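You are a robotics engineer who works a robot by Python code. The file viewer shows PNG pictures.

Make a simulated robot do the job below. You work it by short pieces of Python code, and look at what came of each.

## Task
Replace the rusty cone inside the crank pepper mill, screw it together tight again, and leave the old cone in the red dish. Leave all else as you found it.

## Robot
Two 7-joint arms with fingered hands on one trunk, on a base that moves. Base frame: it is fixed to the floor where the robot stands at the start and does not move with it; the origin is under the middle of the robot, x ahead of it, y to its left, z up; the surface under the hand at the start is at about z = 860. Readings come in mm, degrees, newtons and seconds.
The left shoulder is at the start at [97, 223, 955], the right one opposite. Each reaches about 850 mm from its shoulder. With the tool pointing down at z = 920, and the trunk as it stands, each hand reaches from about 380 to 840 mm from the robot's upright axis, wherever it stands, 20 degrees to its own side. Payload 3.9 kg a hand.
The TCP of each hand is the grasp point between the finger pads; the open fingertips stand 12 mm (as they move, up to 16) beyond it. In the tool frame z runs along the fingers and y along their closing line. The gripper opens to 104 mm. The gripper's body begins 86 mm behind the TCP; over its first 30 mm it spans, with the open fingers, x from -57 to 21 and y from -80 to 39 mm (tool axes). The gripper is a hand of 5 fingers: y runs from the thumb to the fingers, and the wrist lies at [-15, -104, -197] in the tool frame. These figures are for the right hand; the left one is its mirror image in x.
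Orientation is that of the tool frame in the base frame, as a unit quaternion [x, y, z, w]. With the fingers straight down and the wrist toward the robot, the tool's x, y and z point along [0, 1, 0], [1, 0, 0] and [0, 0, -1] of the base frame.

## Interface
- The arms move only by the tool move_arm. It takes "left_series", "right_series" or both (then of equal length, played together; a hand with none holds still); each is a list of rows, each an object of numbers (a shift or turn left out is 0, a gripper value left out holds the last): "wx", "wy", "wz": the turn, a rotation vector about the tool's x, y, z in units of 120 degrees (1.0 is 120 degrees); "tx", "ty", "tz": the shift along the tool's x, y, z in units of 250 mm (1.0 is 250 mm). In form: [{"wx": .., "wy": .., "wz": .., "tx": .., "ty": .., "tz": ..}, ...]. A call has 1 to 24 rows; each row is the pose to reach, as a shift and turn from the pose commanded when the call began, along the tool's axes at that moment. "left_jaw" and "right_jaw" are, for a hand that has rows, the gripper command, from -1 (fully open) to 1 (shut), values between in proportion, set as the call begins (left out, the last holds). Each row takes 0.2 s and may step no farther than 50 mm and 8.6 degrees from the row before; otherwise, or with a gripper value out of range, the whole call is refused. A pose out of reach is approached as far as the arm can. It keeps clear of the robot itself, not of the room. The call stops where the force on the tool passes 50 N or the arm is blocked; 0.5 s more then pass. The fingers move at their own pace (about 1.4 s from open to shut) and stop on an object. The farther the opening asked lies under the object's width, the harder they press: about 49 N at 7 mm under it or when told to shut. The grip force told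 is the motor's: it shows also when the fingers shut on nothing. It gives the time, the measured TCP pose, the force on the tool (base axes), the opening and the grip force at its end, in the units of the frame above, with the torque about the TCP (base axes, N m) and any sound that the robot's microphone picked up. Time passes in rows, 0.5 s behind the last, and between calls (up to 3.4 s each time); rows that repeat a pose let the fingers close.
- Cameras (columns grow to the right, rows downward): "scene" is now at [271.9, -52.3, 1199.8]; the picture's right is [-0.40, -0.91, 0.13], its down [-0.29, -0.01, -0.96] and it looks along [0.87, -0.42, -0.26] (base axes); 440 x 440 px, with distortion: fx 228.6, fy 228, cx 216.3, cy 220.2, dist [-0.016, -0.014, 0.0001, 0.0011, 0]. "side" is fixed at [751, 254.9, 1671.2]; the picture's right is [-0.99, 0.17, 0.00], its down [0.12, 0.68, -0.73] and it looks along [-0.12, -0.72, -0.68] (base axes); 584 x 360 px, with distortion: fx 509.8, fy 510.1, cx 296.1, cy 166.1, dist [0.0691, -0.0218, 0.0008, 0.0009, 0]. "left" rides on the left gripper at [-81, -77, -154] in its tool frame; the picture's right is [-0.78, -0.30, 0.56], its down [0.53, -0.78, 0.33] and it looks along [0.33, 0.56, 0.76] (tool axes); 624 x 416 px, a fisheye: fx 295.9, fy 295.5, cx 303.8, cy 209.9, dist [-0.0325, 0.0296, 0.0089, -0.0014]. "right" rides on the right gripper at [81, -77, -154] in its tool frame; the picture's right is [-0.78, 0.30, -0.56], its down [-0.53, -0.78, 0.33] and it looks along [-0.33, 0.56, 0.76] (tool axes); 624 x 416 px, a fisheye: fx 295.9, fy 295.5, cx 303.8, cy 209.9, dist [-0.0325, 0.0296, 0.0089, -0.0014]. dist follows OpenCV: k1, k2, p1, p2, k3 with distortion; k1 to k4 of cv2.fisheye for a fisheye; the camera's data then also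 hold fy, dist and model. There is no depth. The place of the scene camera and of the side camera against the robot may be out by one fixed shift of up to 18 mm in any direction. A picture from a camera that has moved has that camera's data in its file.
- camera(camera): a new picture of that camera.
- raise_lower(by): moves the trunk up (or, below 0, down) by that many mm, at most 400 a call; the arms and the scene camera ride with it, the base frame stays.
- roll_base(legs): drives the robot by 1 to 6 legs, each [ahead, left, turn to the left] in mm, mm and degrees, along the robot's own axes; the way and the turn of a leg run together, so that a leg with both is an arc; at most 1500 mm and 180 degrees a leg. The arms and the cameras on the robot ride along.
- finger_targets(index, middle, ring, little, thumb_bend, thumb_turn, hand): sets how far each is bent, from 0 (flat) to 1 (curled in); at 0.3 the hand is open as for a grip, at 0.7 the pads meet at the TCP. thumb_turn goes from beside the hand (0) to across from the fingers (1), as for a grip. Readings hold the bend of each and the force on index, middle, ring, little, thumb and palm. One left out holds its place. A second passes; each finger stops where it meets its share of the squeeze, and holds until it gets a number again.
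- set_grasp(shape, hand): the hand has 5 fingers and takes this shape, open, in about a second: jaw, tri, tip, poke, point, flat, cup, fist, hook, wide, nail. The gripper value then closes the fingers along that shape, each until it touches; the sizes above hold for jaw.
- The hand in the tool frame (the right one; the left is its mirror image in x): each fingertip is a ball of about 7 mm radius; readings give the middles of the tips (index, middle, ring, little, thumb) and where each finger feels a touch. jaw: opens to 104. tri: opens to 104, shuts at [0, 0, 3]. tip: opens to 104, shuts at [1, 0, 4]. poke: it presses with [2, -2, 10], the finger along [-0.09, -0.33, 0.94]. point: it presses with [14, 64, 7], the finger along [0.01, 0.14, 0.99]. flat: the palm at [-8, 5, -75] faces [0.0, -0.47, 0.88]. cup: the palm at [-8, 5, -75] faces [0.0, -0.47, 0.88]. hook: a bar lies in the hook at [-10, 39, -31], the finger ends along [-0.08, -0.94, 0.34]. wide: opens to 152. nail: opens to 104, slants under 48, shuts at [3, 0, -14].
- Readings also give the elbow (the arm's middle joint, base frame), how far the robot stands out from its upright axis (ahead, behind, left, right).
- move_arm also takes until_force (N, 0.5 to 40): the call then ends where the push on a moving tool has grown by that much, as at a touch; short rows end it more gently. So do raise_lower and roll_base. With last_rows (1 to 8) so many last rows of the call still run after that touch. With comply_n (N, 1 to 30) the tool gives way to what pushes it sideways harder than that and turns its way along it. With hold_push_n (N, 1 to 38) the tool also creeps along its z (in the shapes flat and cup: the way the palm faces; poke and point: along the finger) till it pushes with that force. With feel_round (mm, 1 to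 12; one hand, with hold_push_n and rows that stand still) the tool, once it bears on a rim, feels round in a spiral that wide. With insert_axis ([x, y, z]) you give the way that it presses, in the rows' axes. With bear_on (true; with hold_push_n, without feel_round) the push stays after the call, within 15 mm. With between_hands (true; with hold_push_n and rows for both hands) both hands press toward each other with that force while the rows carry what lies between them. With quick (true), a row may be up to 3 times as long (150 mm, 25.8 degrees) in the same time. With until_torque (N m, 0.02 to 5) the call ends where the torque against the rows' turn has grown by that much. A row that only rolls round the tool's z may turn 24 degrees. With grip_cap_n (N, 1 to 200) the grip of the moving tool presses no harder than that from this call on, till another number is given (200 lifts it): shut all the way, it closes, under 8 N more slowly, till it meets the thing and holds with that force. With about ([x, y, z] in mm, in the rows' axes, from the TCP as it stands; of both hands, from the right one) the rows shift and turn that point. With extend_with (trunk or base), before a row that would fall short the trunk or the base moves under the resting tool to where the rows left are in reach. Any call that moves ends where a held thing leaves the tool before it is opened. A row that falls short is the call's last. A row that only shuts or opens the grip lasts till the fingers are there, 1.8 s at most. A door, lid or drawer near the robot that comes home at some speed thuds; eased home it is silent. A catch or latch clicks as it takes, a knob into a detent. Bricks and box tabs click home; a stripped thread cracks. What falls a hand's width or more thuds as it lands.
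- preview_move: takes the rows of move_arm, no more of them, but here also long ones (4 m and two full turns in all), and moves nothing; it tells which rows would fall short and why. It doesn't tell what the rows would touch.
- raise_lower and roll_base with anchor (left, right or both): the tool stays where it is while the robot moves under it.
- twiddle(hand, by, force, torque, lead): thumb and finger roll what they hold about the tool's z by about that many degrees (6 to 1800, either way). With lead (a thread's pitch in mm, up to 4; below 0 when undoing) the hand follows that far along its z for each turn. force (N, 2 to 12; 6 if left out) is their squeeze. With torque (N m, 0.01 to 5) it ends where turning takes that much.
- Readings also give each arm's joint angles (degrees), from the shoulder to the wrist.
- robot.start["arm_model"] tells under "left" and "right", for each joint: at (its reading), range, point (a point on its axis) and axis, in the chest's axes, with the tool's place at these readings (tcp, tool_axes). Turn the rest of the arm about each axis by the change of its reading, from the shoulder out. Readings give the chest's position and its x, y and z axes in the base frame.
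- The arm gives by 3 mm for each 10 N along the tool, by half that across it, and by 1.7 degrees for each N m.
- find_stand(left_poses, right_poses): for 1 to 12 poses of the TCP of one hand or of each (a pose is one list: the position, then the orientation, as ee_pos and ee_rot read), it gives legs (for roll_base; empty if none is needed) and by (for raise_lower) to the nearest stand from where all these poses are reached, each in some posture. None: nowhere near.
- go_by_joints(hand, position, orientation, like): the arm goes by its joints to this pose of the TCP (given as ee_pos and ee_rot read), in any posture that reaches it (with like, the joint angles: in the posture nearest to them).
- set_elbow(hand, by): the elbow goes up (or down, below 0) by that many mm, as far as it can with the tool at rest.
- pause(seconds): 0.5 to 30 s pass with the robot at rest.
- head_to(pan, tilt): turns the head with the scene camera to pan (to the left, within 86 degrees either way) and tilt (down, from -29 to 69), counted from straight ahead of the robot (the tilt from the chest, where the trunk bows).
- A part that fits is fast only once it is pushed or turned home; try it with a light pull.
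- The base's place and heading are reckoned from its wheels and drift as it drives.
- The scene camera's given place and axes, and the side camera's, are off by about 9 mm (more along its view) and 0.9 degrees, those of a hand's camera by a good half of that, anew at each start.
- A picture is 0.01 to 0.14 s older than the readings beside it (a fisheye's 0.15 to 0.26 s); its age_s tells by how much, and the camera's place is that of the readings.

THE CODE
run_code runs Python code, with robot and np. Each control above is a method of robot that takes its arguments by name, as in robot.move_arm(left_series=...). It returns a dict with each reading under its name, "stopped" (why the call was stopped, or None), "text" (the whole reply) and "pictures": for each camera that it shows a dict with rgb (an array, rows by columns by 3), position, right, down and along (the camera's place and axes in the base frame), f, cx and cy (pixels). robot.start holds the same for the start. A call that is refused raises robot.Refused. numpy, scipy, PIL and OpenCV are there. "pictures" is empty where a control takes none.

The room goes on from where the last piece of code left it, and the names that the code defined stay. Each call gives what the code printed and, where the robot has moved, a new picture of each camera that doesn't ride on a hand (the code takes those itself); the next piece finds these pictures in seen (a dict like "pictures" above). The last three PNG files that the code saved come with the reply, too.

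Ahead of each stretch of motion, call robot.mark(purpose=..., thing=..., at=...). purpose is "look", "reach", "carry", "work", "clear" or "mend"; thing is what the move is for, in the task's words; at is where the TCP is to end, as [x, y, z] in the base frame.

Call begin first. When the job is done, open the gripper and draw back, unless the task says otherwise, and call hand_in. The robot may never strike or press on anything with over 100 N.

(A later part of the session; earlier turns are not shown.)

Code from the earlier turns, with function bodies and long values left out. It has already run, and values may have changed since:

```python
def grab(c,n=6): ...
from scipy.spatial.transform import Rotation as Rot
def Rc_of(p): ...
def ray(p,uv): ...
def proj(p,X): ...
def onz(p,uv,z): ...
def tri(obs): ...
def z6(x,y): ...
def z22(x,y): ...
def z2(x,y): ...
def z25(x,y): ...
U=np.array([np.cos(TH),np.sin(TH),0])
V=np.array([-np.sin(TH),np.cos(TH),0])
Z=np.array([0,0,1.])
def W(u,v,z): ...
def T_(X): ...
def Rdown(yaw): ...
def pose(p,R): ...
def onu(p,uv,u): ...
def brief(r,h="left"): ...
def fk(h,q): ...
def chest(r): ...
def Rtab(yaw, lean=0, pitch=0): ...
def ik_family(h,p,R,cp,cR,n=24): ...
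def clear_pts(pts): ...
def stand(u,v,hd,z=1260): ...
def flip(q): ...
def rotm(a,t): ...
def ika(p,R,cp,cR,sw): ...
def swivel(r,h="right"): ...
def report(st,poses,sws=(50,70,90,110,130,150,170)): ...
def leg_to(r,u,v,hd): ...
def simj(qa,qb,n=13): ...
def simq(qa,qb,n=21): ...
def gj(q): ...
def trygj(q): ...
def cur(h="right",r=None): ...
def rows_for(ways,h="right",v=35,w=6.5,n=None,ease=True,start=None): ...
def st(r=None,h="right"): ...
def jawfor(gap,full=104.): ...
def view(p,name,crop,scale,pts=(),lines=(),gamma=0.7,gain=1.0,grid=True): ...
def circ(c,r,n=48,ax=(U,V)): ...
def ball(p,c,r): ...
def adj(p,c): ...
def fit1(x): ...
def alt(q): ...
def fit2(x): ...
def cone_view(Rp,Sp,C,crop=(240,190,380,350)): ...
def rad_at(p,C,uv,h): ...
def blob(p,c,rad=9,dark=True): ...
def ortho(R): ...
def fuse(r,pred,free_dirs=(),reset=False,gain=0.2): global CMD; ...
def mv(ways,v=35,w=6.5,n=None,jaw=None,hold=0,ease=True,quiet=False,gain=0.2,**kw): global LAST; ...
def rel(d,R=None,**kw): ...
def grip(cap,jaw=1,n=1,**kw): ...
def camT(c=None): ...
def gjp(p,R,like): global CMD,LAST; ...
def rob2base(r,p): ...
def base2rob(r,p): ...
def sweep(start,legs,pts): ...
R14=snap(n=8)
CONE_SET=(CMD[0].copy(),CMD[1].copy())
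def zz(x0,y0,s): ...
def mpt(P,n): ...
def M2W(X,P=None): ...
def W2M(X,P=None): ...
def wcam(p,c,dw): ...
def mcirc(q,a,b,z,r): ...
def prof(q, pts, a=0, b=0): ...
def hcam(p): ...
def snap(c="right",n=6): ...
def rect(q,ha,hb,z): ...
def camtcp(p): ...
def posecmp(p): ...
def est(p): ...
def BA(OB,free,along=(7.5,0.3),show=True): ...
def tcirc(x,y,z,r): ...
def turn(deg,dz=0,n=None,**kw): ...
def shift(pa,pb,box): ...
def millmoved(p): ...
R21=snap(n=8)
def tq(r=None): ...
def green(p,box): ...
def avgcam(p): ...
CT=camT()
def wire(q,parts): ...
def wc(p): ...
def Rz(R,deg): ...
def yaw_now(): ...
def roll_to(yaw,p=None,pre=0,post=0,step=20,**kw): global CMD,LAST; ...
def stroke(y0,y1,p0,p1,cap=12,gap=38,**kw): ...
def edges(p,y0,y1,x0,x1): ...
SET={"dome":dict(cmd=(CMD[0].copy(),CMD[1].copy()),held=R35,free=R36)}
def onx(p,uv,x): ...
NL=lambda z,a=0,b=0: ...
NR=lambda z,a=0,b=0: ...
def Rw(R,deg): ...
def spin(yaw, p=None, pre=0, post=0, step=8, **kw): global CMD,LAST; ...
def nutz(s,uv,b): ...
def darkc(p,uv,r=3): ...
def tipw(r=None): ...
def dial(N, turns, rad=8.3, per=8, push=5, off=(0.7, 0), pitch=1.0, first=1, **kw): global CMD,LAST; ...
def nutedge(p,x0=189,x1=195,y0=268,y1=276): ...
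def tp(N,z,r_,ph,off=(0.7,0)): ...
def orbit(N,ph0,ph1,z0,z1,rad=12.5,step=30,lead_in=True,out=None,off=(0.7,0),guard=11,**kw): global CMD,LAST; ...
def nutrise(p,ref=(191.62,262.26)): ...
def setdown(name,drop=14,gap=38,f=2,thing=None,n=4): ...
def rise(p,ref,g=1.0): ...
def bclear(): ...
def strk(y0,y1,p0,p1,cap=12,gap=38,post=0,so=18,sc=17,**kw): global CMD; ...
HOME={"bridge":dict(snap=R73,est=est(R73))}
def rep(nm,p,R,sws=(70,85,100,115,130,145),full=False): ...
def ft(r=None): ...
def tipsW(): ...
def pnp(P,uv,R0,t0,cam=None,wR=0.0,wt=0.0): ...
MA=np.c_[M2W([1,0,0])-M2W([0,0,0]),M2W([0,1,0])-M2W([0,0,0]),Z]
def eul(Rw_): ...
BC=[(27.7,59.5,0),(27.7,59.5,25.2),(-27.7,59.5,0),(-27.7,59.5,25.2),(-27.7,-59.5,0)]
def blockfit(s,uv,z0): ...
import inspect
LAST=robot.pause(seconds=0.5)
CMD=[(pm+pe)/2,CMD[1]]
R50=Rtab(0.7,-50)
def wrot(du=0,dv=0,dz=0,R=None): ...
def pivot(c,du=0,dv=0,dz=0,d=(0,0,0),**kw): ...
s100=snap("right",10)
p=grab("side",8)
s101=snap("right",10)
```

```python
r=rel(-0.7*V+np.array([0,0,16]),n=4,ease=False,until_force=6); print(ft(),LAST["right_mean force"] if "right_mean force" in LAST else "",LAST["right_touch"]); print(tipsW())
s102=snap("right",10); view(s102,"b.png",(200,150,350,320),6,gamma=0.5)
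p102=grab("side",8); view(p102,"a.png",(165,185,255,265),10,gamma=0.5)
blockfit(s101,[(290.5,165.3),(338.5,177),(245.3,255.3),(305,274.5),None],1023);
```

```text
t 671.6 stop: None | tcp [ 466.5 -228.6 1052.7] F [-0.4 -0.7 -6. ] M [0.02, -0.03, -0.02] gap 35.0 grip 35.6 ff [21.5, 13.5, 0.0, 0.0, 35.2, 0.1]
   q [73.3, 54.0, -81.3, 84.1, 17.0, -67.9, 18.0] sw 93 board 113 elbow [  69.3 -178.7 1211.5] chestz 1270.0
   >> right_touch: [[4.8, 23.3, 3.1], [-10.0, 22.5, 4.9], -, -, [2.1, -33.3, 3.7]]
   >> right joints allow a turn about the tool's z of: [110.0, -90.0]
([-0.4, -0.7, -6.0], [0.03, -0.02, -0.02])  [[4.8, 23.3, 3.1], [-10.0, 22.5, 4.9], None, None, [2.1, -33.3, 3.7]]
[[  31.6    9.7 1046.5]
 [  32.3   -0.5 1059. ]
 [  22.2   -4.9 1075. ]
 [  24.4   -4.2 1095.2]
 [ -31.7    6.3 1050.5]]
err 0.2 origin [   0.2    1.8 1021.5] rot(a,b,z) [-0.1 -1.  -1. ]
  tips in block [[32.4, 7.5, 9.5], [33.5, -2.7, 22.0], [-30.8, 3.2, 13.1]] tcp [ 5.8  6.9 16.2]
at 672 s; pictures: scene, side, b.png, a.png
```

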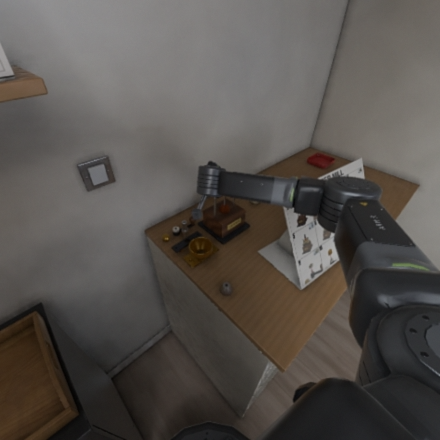

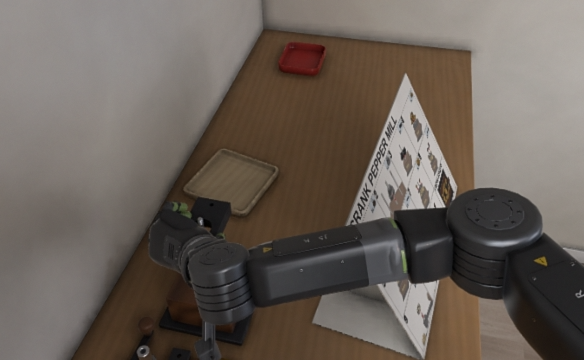

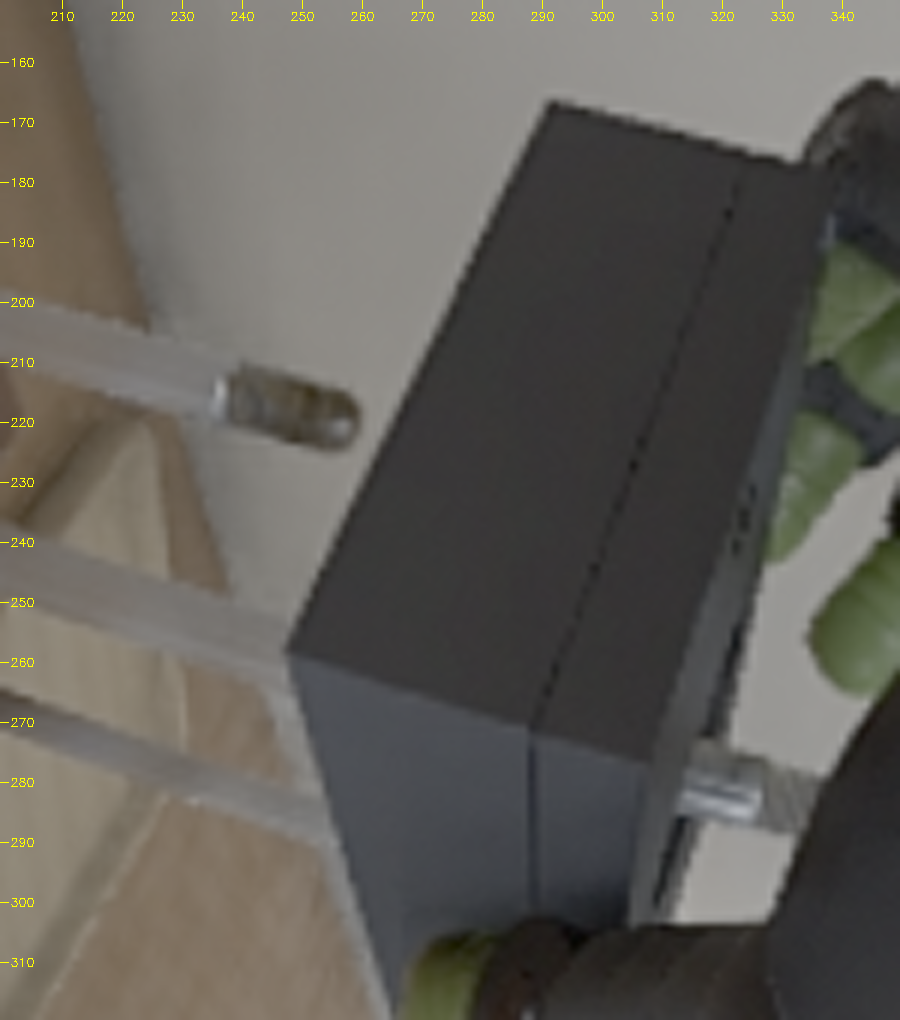

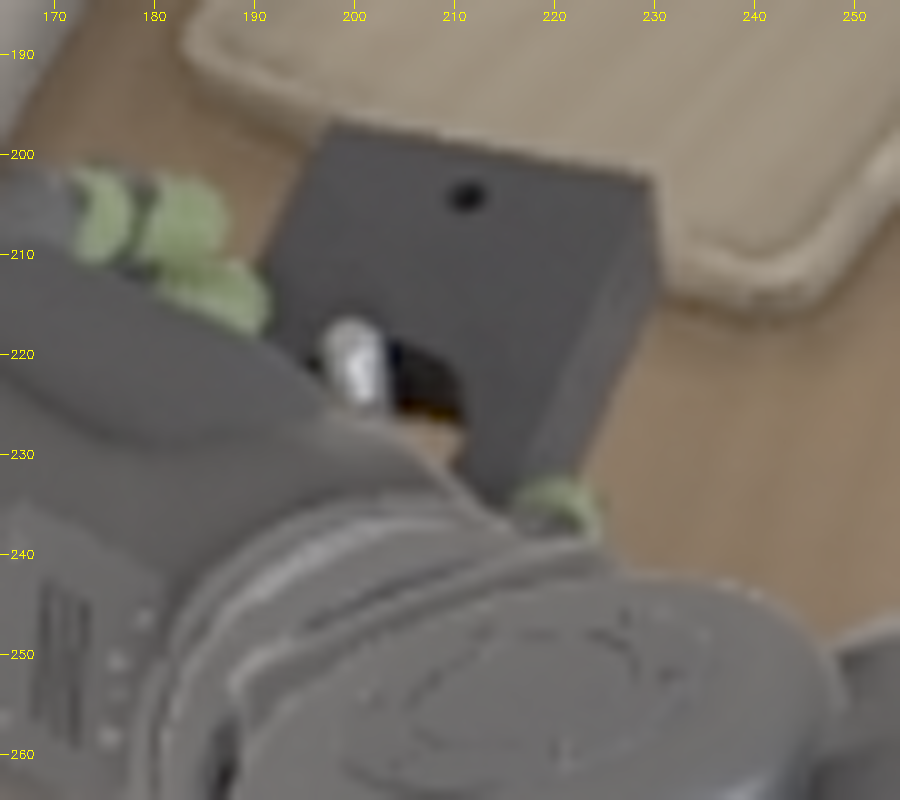

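```python
Rb102,tb102=blockfit(s102,[(291.5,166),(339,177.3),(247.3,258),(307,277),None],1037); HOME["ring_free"]=s102
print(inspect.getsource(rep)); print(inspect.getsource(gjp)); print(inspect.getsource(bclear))
print(type(CONE_SET), [type(x) for x in CONE_SET] if not isinstance(CONE_SET,dict) else CONE_SET.keys())
cp,cR=chest(LAST)
for nm,p_,R_ in [("hopper",W(416,-70,921),Rtab(2,-55)),("t150",W(156,-103,875),Rtab(0,-55)),("t150y30",W(156,-103,875),Rtab(30,-55)),("t285",W(291,-123,875),Rtab(0,-55)),("t285y20",W(291,-123,875),Rtab(20,-55))]:
    rep(nm,p_,R_)
for L in (28,35,42):
    for z in (952,1105):
        rep("cone L%d z%d"%(L,z),M2W([0,0,z]),Rtab(-89.3,L))
```

```text
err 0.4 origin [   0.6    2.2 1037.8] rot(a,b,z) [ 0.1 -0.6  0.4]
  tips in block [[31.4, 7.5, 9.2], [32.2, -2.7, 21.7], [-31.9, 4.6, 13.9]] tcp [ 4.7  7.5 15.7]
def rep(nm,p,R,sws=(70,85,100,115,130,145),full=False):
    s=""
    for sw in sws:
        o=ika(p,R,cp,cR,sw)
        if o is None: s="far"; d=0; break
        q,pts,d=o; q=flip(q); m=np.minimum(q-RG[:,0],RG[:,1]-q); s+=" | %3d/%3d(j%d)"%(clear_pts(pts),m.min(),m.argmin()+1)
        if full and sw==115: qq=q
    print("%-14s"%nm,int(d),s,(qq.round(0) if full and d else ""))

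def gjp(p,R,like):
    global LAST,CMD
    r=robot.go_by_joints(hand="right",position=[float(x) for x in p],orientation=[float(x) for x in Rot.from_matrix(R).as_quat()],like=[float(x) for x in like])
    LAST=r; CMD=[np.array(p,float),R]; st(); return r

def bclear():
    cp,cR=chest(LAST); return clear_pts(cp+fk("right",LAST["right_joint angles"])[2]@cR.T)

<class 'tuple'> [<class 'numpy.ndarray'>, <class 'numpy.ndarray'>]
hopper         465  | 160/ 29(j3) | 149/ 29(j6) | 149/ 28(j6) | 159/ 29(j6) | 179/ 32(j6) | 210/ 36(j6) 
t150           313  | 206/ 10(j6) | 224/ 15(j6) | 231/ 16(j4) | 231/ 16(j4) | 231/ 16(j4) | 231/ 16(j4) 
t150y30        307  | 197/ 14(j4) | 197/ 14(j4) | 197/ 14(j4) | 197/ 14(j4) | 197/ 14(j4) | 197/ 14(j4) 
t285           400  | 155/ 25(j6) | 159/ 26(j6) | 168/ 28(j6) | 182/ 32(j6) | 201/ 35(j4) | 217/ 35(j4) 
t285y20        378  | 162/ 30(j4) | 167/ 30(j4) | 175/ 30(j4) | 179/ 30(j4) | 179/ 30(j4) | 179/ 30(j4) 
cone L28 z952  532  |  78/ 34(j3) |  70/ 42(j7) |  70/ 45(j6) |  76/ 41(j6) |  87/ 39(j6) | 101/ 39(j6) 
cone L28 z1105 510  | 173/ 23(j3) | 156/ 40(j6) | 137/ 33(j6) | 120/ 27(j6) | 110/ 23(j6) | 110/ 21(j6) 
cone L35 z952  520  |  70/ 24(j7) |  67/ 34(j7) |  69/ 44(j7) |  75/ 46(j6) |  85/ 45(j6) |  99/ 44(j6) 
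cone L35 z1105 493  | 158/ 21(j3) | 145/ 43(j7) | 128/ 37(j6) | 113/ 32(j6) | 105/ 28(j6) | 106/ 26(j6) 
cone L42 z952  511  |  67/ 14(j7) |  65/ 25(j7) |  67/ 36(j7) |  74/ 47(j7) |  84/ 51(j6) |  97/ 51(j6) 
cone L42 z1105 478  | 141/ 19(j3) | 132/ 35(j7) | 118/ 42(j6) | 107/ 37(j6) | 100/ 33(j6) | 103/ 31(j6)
at 672 s; pictures: none, as the robot has not moved
```

```python
print(np.c_[U,V,Z].T@CONE_SET[1])
print("hopper set",T_(SET["hopper"]["cmd"][0]))
RB=CMD[1].copy(); off=T_(CMD[0])-T_(M2W([0.6,2.2,1037.8])); print(off)
p0=CMD[0].copy(); tg=W(406.5+4.7,-77+7.5,948)
robot.mark(purpose="carry",thing="ring block of the pepper mill",at=W(406.5+4.7,-77+7.5,921).tolist())
r=mv([(p0+Z*58,None),(p0+Z*68+V*25-U*6,None),(p0+Z*62+V*90-U*28,None),(W(413,-80,1060),None),(tg,None)],v=28,gain=0.3); print(ft(),LAST["right_touch"])
s103=snap("right",8); view(s103,"a.png",(100,80,400,380),3.5,gamma=0.6,lines=[tcirc(s103,406.5,-77,905,39)])
```

```text
[[ 0.3  0.9 -0. ]
 [ 0.9 -0.3 -0. ]
 [-0.   0.  -1. ]]
hopper set [407.  -76.9 904.9]
[ 5.3  6.4 17.9]
t 675.5 stop: None | tcp [411.4 -70.3 944.2] F [-0.4  0.6 -5.1] M [0.03, -0.07, -0.01] gap 35.0 grip 36.2 ff [21.4, 13.7, 0.1, 0.0, 35.3, 0.0]
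   q [62.9, 42.4, -89.5, 97.4, 4.5, -89.0, 38.5] sw 92 board 152 elbow [ 100.2 -139.3 1152.7] chestz 1270.4
   >> right_touch: [[5.1, 23.1, 3.6], [-9.7, 22.2, 4.5], -, -, [0.7, -32.8, 3.1]]
   >> right joints allow a turn about the tool's z of: [130.0, -150.0]
([-0.4, 0.6, -5.1], [0.06, -0.05, -0.01]) [[5.1, 23.1, 3.6], [-9.7, 22.2, 4.5], None, None, [0.7, -32.8, 3.1]]
Traceback (most recent call last):
  File "code179", line 7, in <module>
    s103=snap("right",8); view(s103,"a.png",(100,80,400,380),3.5,gamma=0.6,lines=[tcirc(s103,406.5,-77,905,39)])
                                                                                  ~~~~~^^^^^^^^^^^^^^^^^^^^^^^
TypeError: tcirc() takes 4 positional arguments but 5 were given
at 675 s; pictures: scene, side
```

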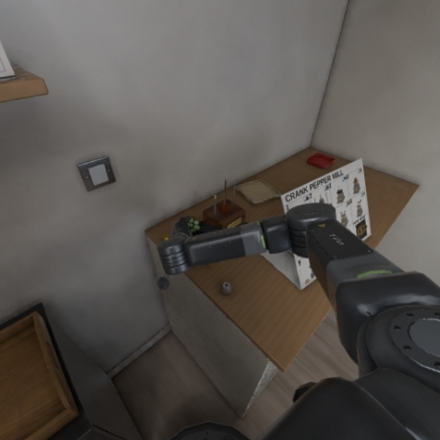

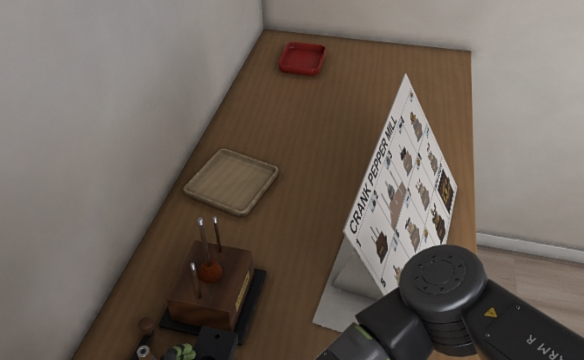

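```python
s103=snap("right",8)
def circW(c,r,n=48): return [c+r*(np.cos(t)*U+np.sin(t)*V) for t in np.linspace(0,2*np.pi,n)]
def pl(s,P): return np.array([proj(s,q) for q in P])
view(s103,"a.png",(120,100,400,380),4,gamma=0.6,lines=[pl(s103,circW(W(406.5,-77,905),39))])
```

```text
at 675 s; pictures: a.png
```

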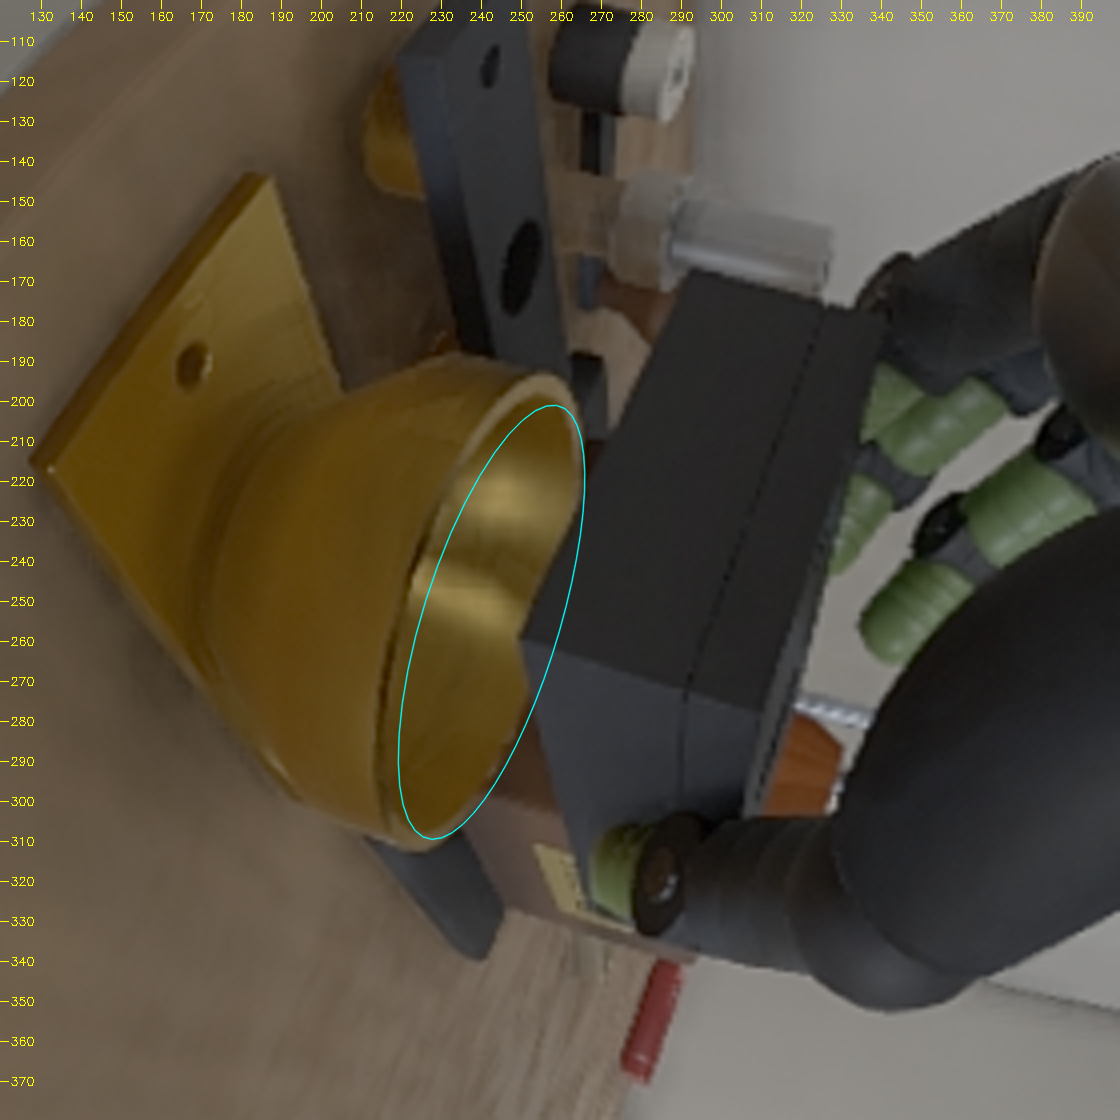

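```python
def bfit(s,uv,c0):
    p_,R_=est(s); R0=R_.T@MA; t0=R_.T@(c0-p_); idx=[i for i,u in enumerate(uv) if u is not None]
    R,t,e=pnp([BC[i] for i in idx],[uv[i] for i in idx],R0,t0,wR=0.15,wt=0.1)
    print("err %.1f"%e,"origin T",T_(p_+R_@t),"rot",eul(R_@R)); print("  tips in block",np.round((s["tips"][[0,1,4]]-t)@R,1).tolist(),"tcp",(-t)@R); return R,t
Rb,tb=bfit(s103,[(293.5,166.5),(341,177.5),(249.5,258.5),(309.5,277),None],W(406.5,-77,928))
e=eul(est(s103)[1]@Rb); q=wc(s103)
view(s103,"a.png",(120,100,400,380),3,gamma=0.6,lines=[pl(q,circW(W(406.5,-77,905),39))])
r=pivot(W(406.5,-77,940),du=-(e[0]+0.3),dv=-(e[1]+0.3),d=(0.5,0.5,-14),n=3,ease=False,until_force=3); 
r=rel([0,0,-14],n=5,ease=False,until_force=4); print(ft(),LAST["right_touch"])
s104=snap("right",8); view(s104,"b.png",(120,100,400,380),4,gamma=0.6)
```

```text
err 0.4 origin T [405.8 -77.1 930.8] rot [-0.7 -0.7  0.2]
  tips in block [[31.5, 7.6, 7.6], [32.6, -1.3, 19.1], [-31.8, 4.4, 12.3]] tcp [ 4.8  7.4 14.1]
t 676.5 stop: None | tcp [411.  -71.2 933.6] F [-0.  -0.2 -4.9] M [0.03, -0.06, -0.04] gap 34.9 grip 35.8 ff [20.7, 14.6, 0.1, 0.0, 35.4, 0.1]
   q [61.8, 41.7, -89.8, 95.7, 3.5, -87.9, 39.3] sw 92 board 151 elbow [ 103.7 -130.8 1151.2] chestz 1270.4
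   >> right_touch: [[8.0, 22.3, 4.5], [-10.8, 22.6, 5.8], -, -, [-0.1, -32.9, 3.1]]
   >> right joints allow a turn about the tool's z of: [120.0, -140.0]
t 678.2 stop: stopped in row 5 (right hand): the force on the tool changed by as much as was asked; the commanded pose now lies on the row's line, as far along as the tool got | tcp [411.7 -70.3 922.9] F [-0.6 -0.4 -1.8] M [-0.02, -0.04, 0.0] gap 34.9 grip 36.4 ff [20.0, 14.3, 0.1, 0.0, 35.2, 0.1]
   q [60.7, 40.9, -90.0, 94.1, 2.5, -87.1, 40.1] sw 92 board 150 elbow [ 101.  -130.1 1143.2] chestz 1269.5
   >> right_touch: [[6.1, 23.1, 3.3], [-10.3, 23.4, 5.4], -, -, [1.4, -33.0, 3.8]]
   >> right joints allow a turn about the tool's z of: [120.0, -140.0]
   >> stopped in row 5 (right hand): the force on the tool changed by as much as was asked; the commanded pose now lies on the row's line, as far along as the tool got
([-0.6, -0.4, -1.8], [-0.0, -0.04, 0.0]) [[6.1, 23.1, 3.3], [-10.3, 23.4, 5.4], None, None, [1.4, -33.0, 3.8]]
at 678 s; pictures: scene, side, a.png, b.png
```

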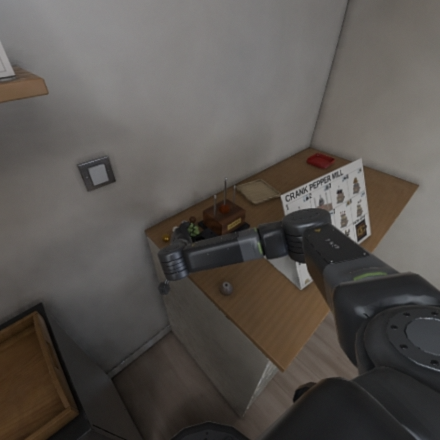

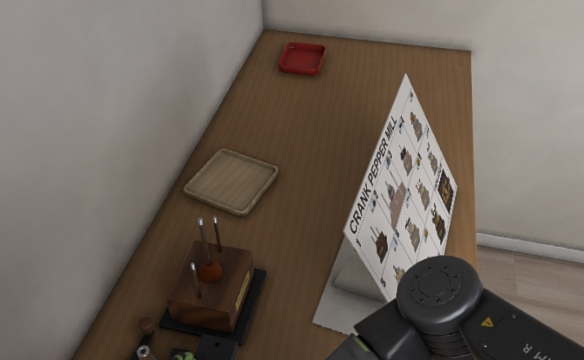

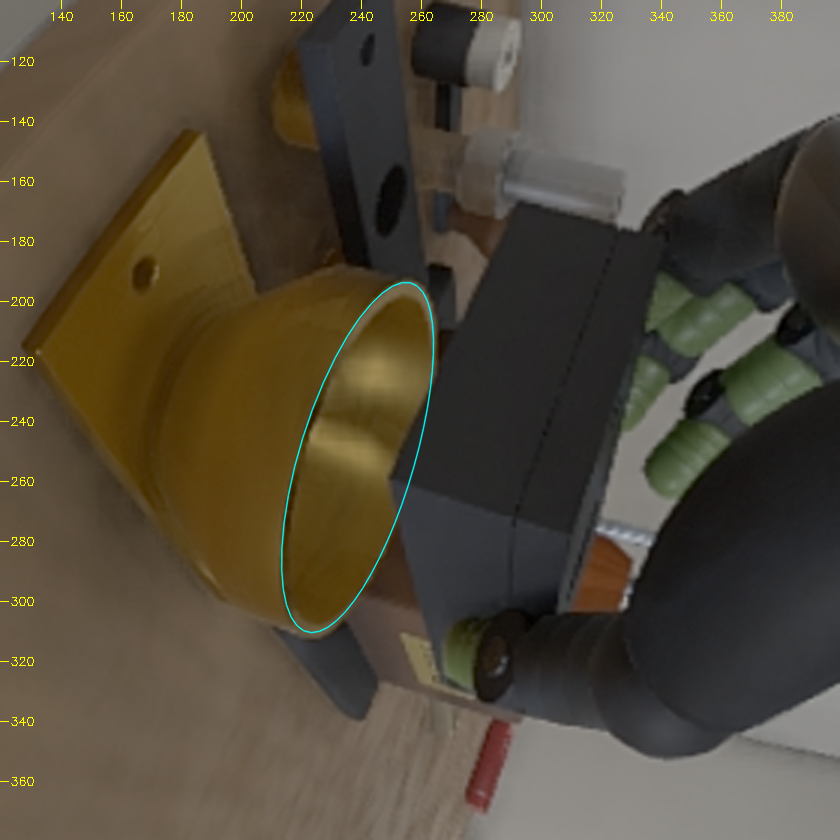

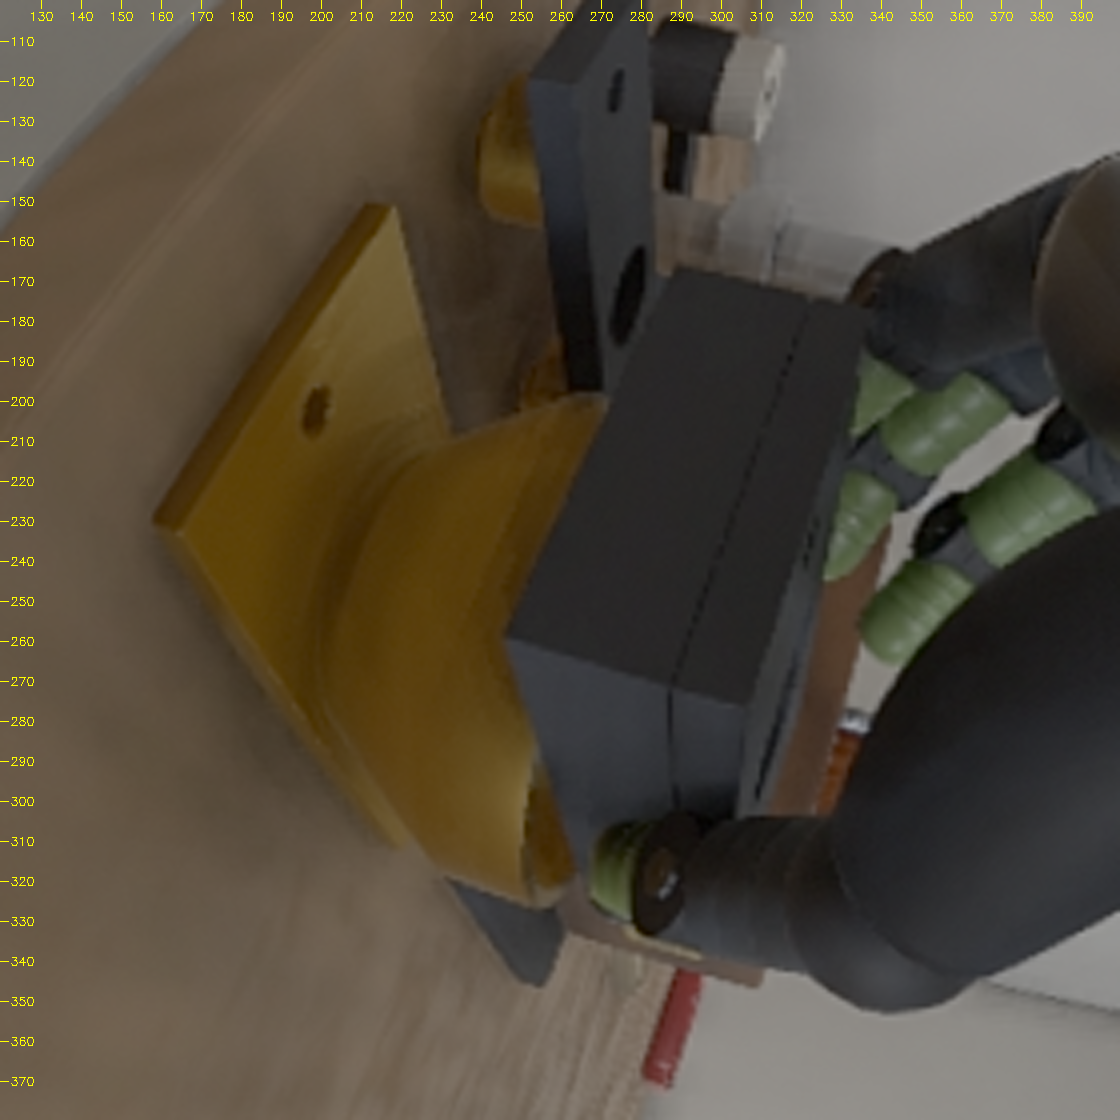

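```python
r=rel([0,0,-1.2],n=1,ease=False); print(ft())
h=snap("right")
robot.mark(purpose="clear",thing="ring block of the pepper mill",at=(CMD[0]+Z*60).tolist())
grip(None,jaw=jawfor(82),n=1); fr=snap("right",8); SET["ring"]=dict(cmd=(CMD[0].copy(),CMD[1].copy()),held=h,free=fr); print(ft())
view(fr,"a.png",(120,100,400,380),3,gamma=0.6)
view(h,"b.png",(220,40,624,416),2.6,gamma=0.5)
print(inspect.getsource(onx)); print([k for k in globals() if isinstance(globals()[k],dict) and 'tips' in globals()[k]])
```

```text
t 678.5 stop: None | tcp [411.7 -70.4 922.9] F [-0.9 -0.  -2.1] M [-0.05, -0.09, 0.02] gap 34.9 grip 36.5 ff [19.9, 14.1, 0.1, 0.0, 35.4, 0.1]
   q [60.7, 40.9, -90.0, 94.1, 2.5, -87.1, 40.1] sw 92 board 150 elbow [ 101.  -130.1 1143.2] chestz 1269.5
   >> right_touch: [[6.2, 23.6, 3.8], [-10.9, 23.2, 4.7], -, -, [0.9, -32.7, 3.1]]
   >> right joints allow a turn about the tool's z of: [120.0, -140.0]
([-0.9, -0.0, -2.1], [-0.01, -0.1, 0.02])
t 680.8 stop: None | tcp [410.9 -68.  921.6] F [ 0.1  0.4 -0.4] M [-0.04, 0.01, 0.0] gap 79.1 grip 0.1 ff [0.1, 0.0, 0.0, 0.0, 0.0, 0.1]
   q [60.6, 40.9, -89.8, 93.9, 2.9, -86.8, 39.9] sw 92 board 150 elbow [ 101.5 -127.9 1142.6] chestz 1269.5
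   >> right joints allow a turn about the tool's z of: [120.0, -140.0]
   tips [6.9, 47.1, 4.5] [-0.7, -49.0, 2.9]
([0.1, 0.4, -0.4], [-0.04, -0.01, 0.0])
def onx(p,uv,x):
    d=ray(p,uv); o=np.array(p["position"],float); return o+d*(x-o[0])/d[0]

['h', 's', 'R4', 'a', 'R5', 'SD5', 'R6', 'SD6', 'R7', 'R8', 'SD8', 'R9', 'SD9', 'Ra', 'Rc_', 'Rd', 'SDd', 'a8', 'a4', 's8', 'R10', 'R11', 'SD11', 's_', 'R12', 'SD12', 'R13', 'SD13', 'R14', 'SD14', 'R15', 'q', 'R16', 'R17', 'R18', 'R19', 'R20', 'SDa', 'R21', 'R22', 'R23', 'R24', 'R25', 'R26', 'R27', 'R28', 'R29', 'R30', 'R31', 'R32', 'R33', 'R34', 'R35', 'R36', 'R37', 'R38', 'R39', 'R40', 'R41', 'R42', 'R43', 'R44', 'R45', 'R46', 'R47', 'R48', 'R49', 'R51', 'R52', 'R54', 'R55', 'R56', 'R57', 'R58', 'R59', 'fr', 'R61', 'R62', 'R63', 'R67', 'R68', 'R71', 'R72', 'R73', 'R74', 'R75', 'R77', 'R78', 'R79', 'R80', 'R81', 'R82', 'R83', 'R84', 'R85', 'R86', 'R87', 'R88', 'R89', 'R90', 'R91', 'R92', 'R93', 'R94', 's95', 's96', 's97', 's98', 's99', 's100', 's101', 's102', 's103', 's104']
at 681 s; pictures: scene, side, a.png, b.png
```

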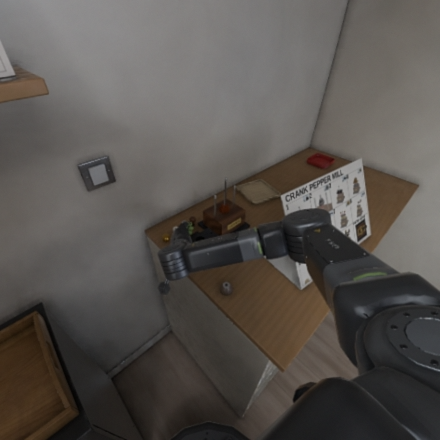

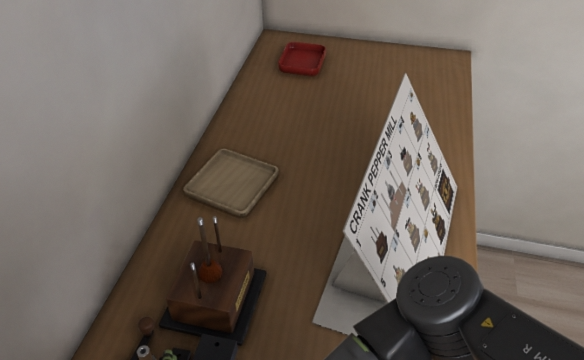

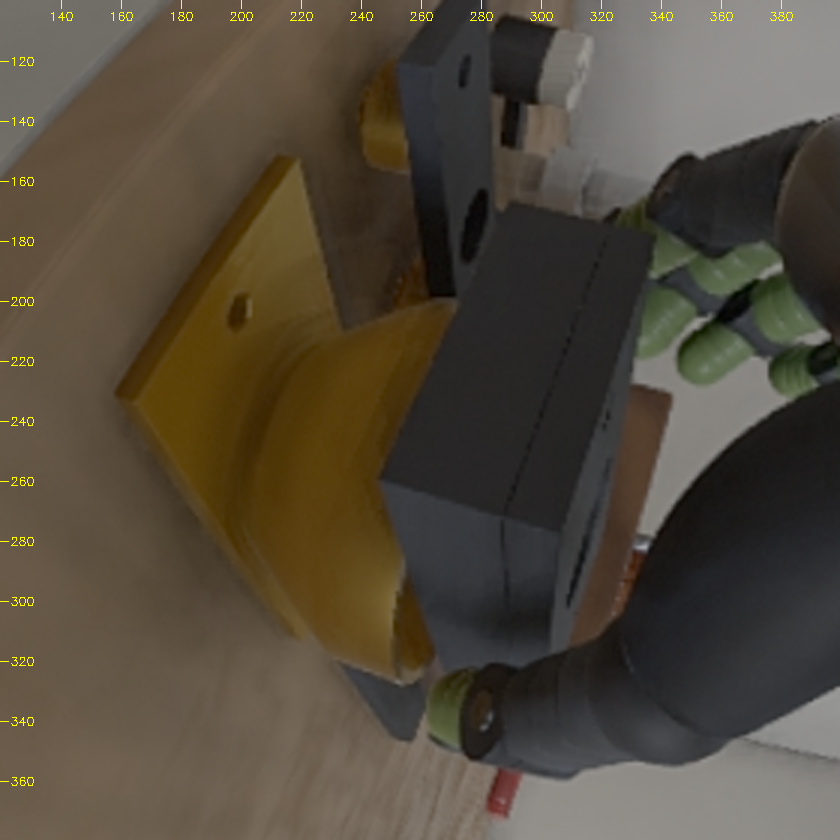

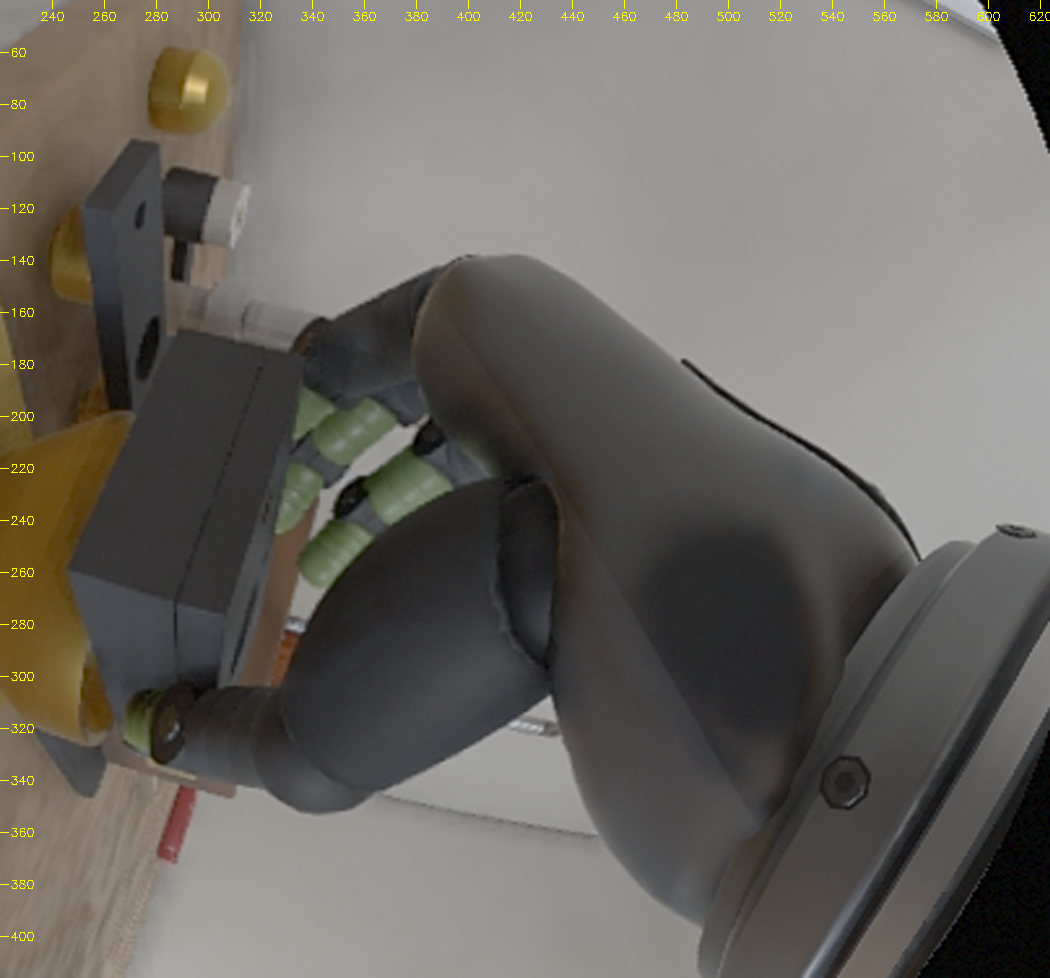

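```python
for k in ['R4','R5','R6','R7','R8','R9','R10','R11','R12','R13','R14','R15','R16','R17','R18','R19','R20','R21','R22','R23']:
    s_=globals()[k]; print(k,round(s_['t']),T_(s_['tcp']),s_['tips'].tolist())
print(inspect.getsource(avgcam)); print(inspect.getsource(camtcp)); print(CT.keys())
```

```text
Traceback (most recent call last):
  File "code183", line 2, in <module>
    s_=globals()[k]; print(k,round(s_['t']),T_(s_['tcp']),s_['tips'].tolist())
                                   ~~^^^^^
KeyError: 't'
at 681 s; pictures: none, as the robot has not moved
```

```python
for k in ['R4','R5','R6','R7','R8','R9','R10','R11','R12','R13','R14','R15','R16','R17','R18','R19','R20','R21','R22','R23']:
    s_=globals()[k]; print(k,T_(s_['tcp']),s_['tips'].tolist())
print(CT.keys())
```

```text
R4 [ 505.6 -526.6  988.7] [[0.2, 35.2, 4.5], [-9.6, -3.4, -47.1], [-24.8, -7.2, -55.9], [-36.3, -7.0, -62.4], [-0.2, -35.9, 2.7]]
R5 [ 518.7 -520.6  948.2] [[0.2, 35.2, 4.5], [-9.6, -3.4, -47.1], [-24.8, -7.2, -55.9], [-36.3, -7.0, -62.4], [-0.2, -35.9, 2.7]]
R6 [ 529.2 -516.4  890.9] [[0.2, 35.2, 4.5], [-9.6, -3.4, -47.1], [-24.8, -7.2, -55.9], [-36.3, -7.0, -62.4], [-0.2, -35.9, 2.7]]
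R7 [ 527.  -516.1  879.1] [[0.8, 23.3, 4.3], [-8.8, -3.0, -53.4], [-25.2, -7.2, -61.1], [-35.6, -6.3, -66.6], [0.2, -25.0, 3.2]]
R8 [ 497.3 -541.9 1092.3] [[0.4, 3.4, 3.8], [-8.2, -3.2, -55.5], [-25.0, -5.0, -62.8], [-37.0, -6.5, -68.2], [-2.9, -4.2, 3.8]]
R9 [ 483.5 -539.2  894. ] [[1.0, 30.2, 3.7], [-9.4, -3.0, -47.0], [-24.8, -7.2, -55.7], [-35.5, -7.5, -62.0], [0.2, -32.0, 2.4]]
R10 [ 237.5 -421.1 1241.7] [[0.3, 20.5, 3.9], [-8.2, -2.9, -58.0], [-26.3, -3.5, -64.3], [-36.9, -5.4, -69.2], [0.0, -26.5, 2.2]]
R11 [ 232.3  -95.8 1241.3] [[0.0, 20.2, 4.3], [-8.2, -2.9, -58.0], [-26.3, -3.5, -64.3], [-36.9, -5.4, -69.2], [-1.0, -26.7, 3.7]]
R12 [ 349.5  -37.6 1241.5] [[0.0, 20.2, 4.3], [-7.6, -2.0, -59.1], [-26.3, -3.5, -64.3], [-36.9, -5.4, -69.2], [-0.1, -27.1, 2.4]]
R13 [ 307.4  -59.8 1018.3] [[0.0, 20.2, 4.3], [-7.6, -2.0, -59.1], [-26.3, -3.5, -64.3], [-36.9, -5.4, -69.2], [-0.1, -27.1, 2.4]]
R14 [247.3 -45.5 884.3] [[0.0, 20.2, 4.3], [-7.6, -2.0, -59.1], [-26.3, -3.5, -64.3], [-36.9, -5.4, -69.2], [-0.1, -27.1, 2.4]]
R15 [248.5 -45.9 871.7] [[-0.2, 32.0, 4.0], [-8.1, -5.0, -47.0], [-24.9, -7.1, -56.0], [-37.5, -7.5, -62.8], [0.3, -34.3, 3.4]]
R16 [ 462.7 -239.6 1119.7] [[0.3, 29.4, 4.0], [-8.7, -3.9, -46.7], [-24.5, -6.9, -54.9], [-36.5, -7.8, -62.2], [0.8, -30.2, 3.2]]
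R17 [ 458.8 -232.2 1087.4] [[0.3, 29.4, 4.0], [-8.7, -3.9, -46.7], [-24.5, -6.9, -54.9], [-36.5, -7.8, -62.2], [0.8, -30.2, 3.2]]
R18 [ 461.9 -235.9 1085.6] [[0.3, 29.4, 4.0], [-8.7, -3.9, -46.7], [-24.5, -6.9, -54.9], [-36.5, -7.8, -62.2], [0.8, -30.2, 3.2]]
R19 [ 461.2 -235.1 1082.8] [[1.4, 19.2, 4.7], [-8.1, -3.3, -55.5], [-25.3, -6.7, -63.1], [-36.5, -6.5, -69.3], [1.3, -16.8, 3.4]]
R20 [ 461.8 -229.6 1082.2] [[1.0, 16.0, 2.9], [-8.0, -2.0, -59.4], [-25.7, -5.2, -66.5], [-36.3, -4.9, -70.4], [3.2, -16.0, 2.2]]
R21 [ 462.1 -231.5 1082.9] [[0.1, 27.4, 4.2], [-9.2, -4.3, -48.1], [-25.0, -6.7, -56.9], [-36.1, -7.4, -62.2], [0.6, -28.3, 3.0]]
R22 [ 460.3 -234.8 1083.1] [[8.5, 28.0, 3.8], [-8.8, 28.3, 4.1], [-24.9, -6.7, -55.7], [-36.1, -7.4, -62.2], [0.1, -29.1, 3.6]]
R23 [ 462.2 -228.8 1083.3] [[4.8, -4.8, -5.6], [-9.0, 23.3, 3.7], [-26.2, -4.8, -66.6], [-36.9, -5.0, -70.1], [-3.7, -12.7, 1.1]]
dict_keys(['f', 'fy', 'cx', 'cy', 'dist', 'model', 'position', 'right', 'down', 'along'])
at 681 s; pictures: none, as the robot has not moved
```

```python
def toolgrid(s,name,x=0,crop=(230,120,450,380),scale=4):
    L=[]
    for y in range(-60,61,10): L.append(np.array([proj(CT,np.array([x,y,z],float)) for z in range(-80,21,5)]))
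    for z in range(-80,21,10): L.append(np.array([proj(CT,np.array([x,y,z],float)) for y in range(-60,61,5)]))
    view(s,name,crop,scale,lines=L,gamma=0.5,pts=[proj(CT,t) for t in s["tips"]]+[proj(CT,np.zeros(3))])
toolgrid(R21,"a.png"); view(R21,"b.png",(230,120,450,380),4,gamma=0.5); view(R14,"c.png",(230,150,400,350),5,gamma=0.5)
```

```text
at 681 s; pictures: a.png, b.png, c.png
```

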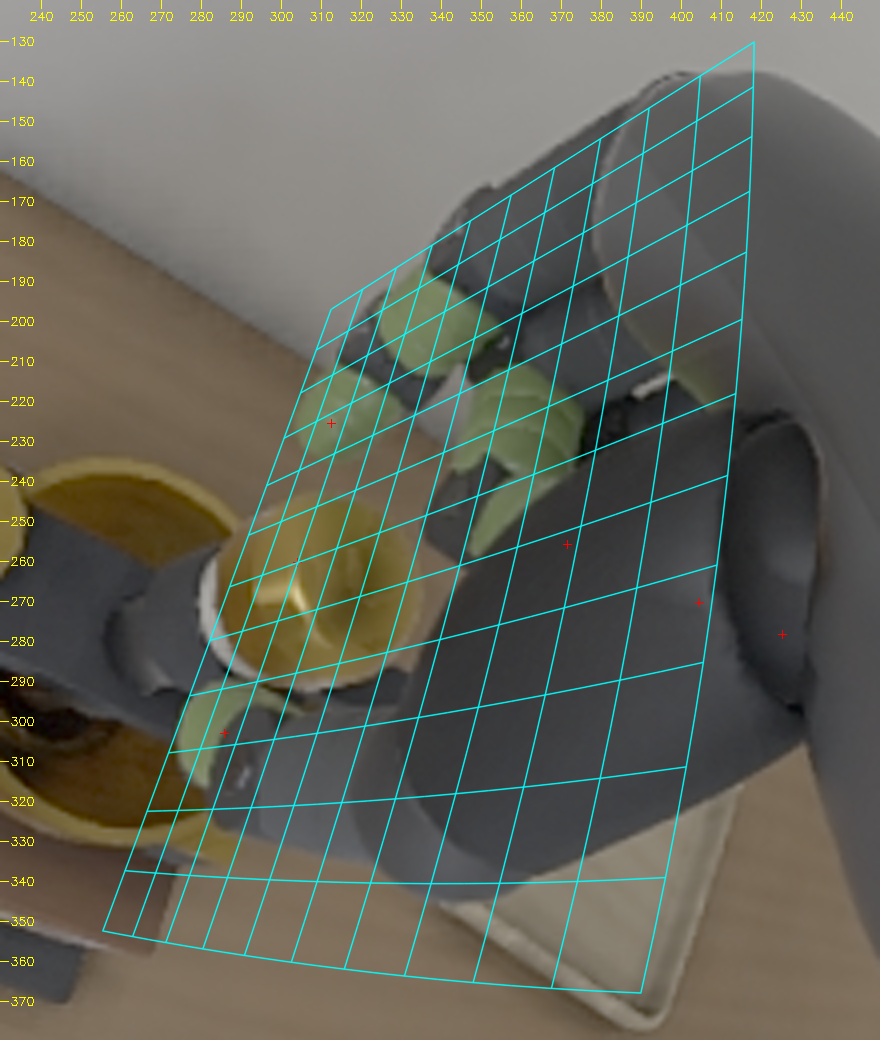

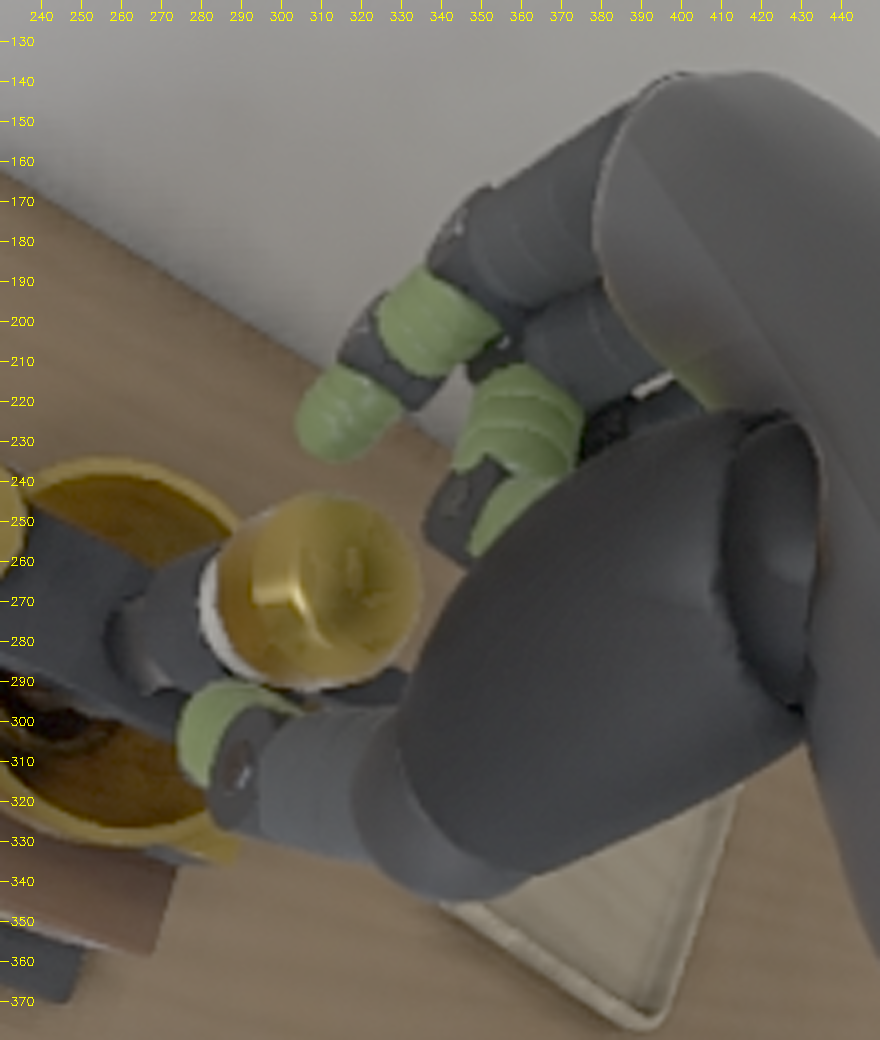

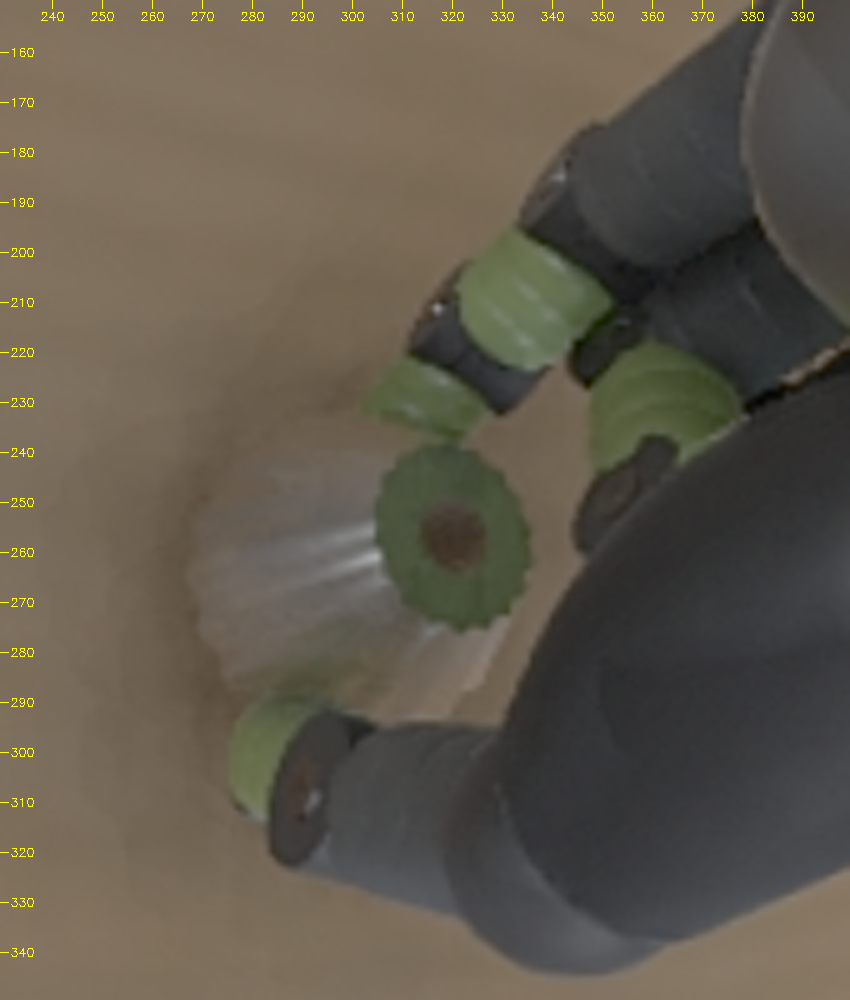

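```python
for nm,uv,xs in [("DIP",(321,202),(8,10,12)),("PIP",(344,177),(10,13,16)),("thIP",(289,312),(7,9,11)),("DIP14",(317,212),(8,10,12)),("PIP14",(340,186),(10,13,16)),("th14",(290,308),(7,9,11)),("thMCPback",(343,345),(-3,0,3)),("thback",(300,330),(-2,0,3)),("midDIP",(343,246),(-3,0,2)),("midPIP",(353,206),(-3,0,2))]:
    print(nm,[onx(CT,uv,x).round(0).tolist() for x in xs])
```

```text
DIP [[8.0, 34.0, -12.0], [10.0, 31.0, -16.0], [12.0, 28.0, -20.0]]
PIP [[10.0, 42.0, -34.0], [13.0, 36.0, -39.0], [16.0, 31.0, -44.0]]
thIP [[7.0, -38.0, -16.0], [9.0, -39.0, -20.0], [11.0, -40.0, -24.0]]
DIP14 [[8.0, 27.0, -11.0], [10.0, 24.0, -15.0], [12.0, 21.0, -19.0]]
PIP14 [[10.0, 35.0, -32.0], [13.0, 30.0, -37.0], [16.0, 25.0, -43.0]]
th14 [[7.0, -36.0, -16.0], [9.0, -37.0, -20.0], [11.0, -38.0, -23.0]]
thMCPback [[-3.0, -51.0, -51.0], [0.0, -52.0, -54.0], [3.0, -53.0, -58.0]]
thback [[-2.0, -44.0, -17.0], [0.0, -45.0, -20.0], [3.0, -46.0, -25.0]]
midDIP [[-3.0, 3.0, -31.0], [0.0, -0.0, -36.0], [2.0, -2.0, -38.0]]
midPIP [[-3.0, 30.0, -31.0], [0.0, 26.0, -35.0], [2.0, 24.0, -38.0]]
at 681 s; pictures: none, as the robot has not moved
```

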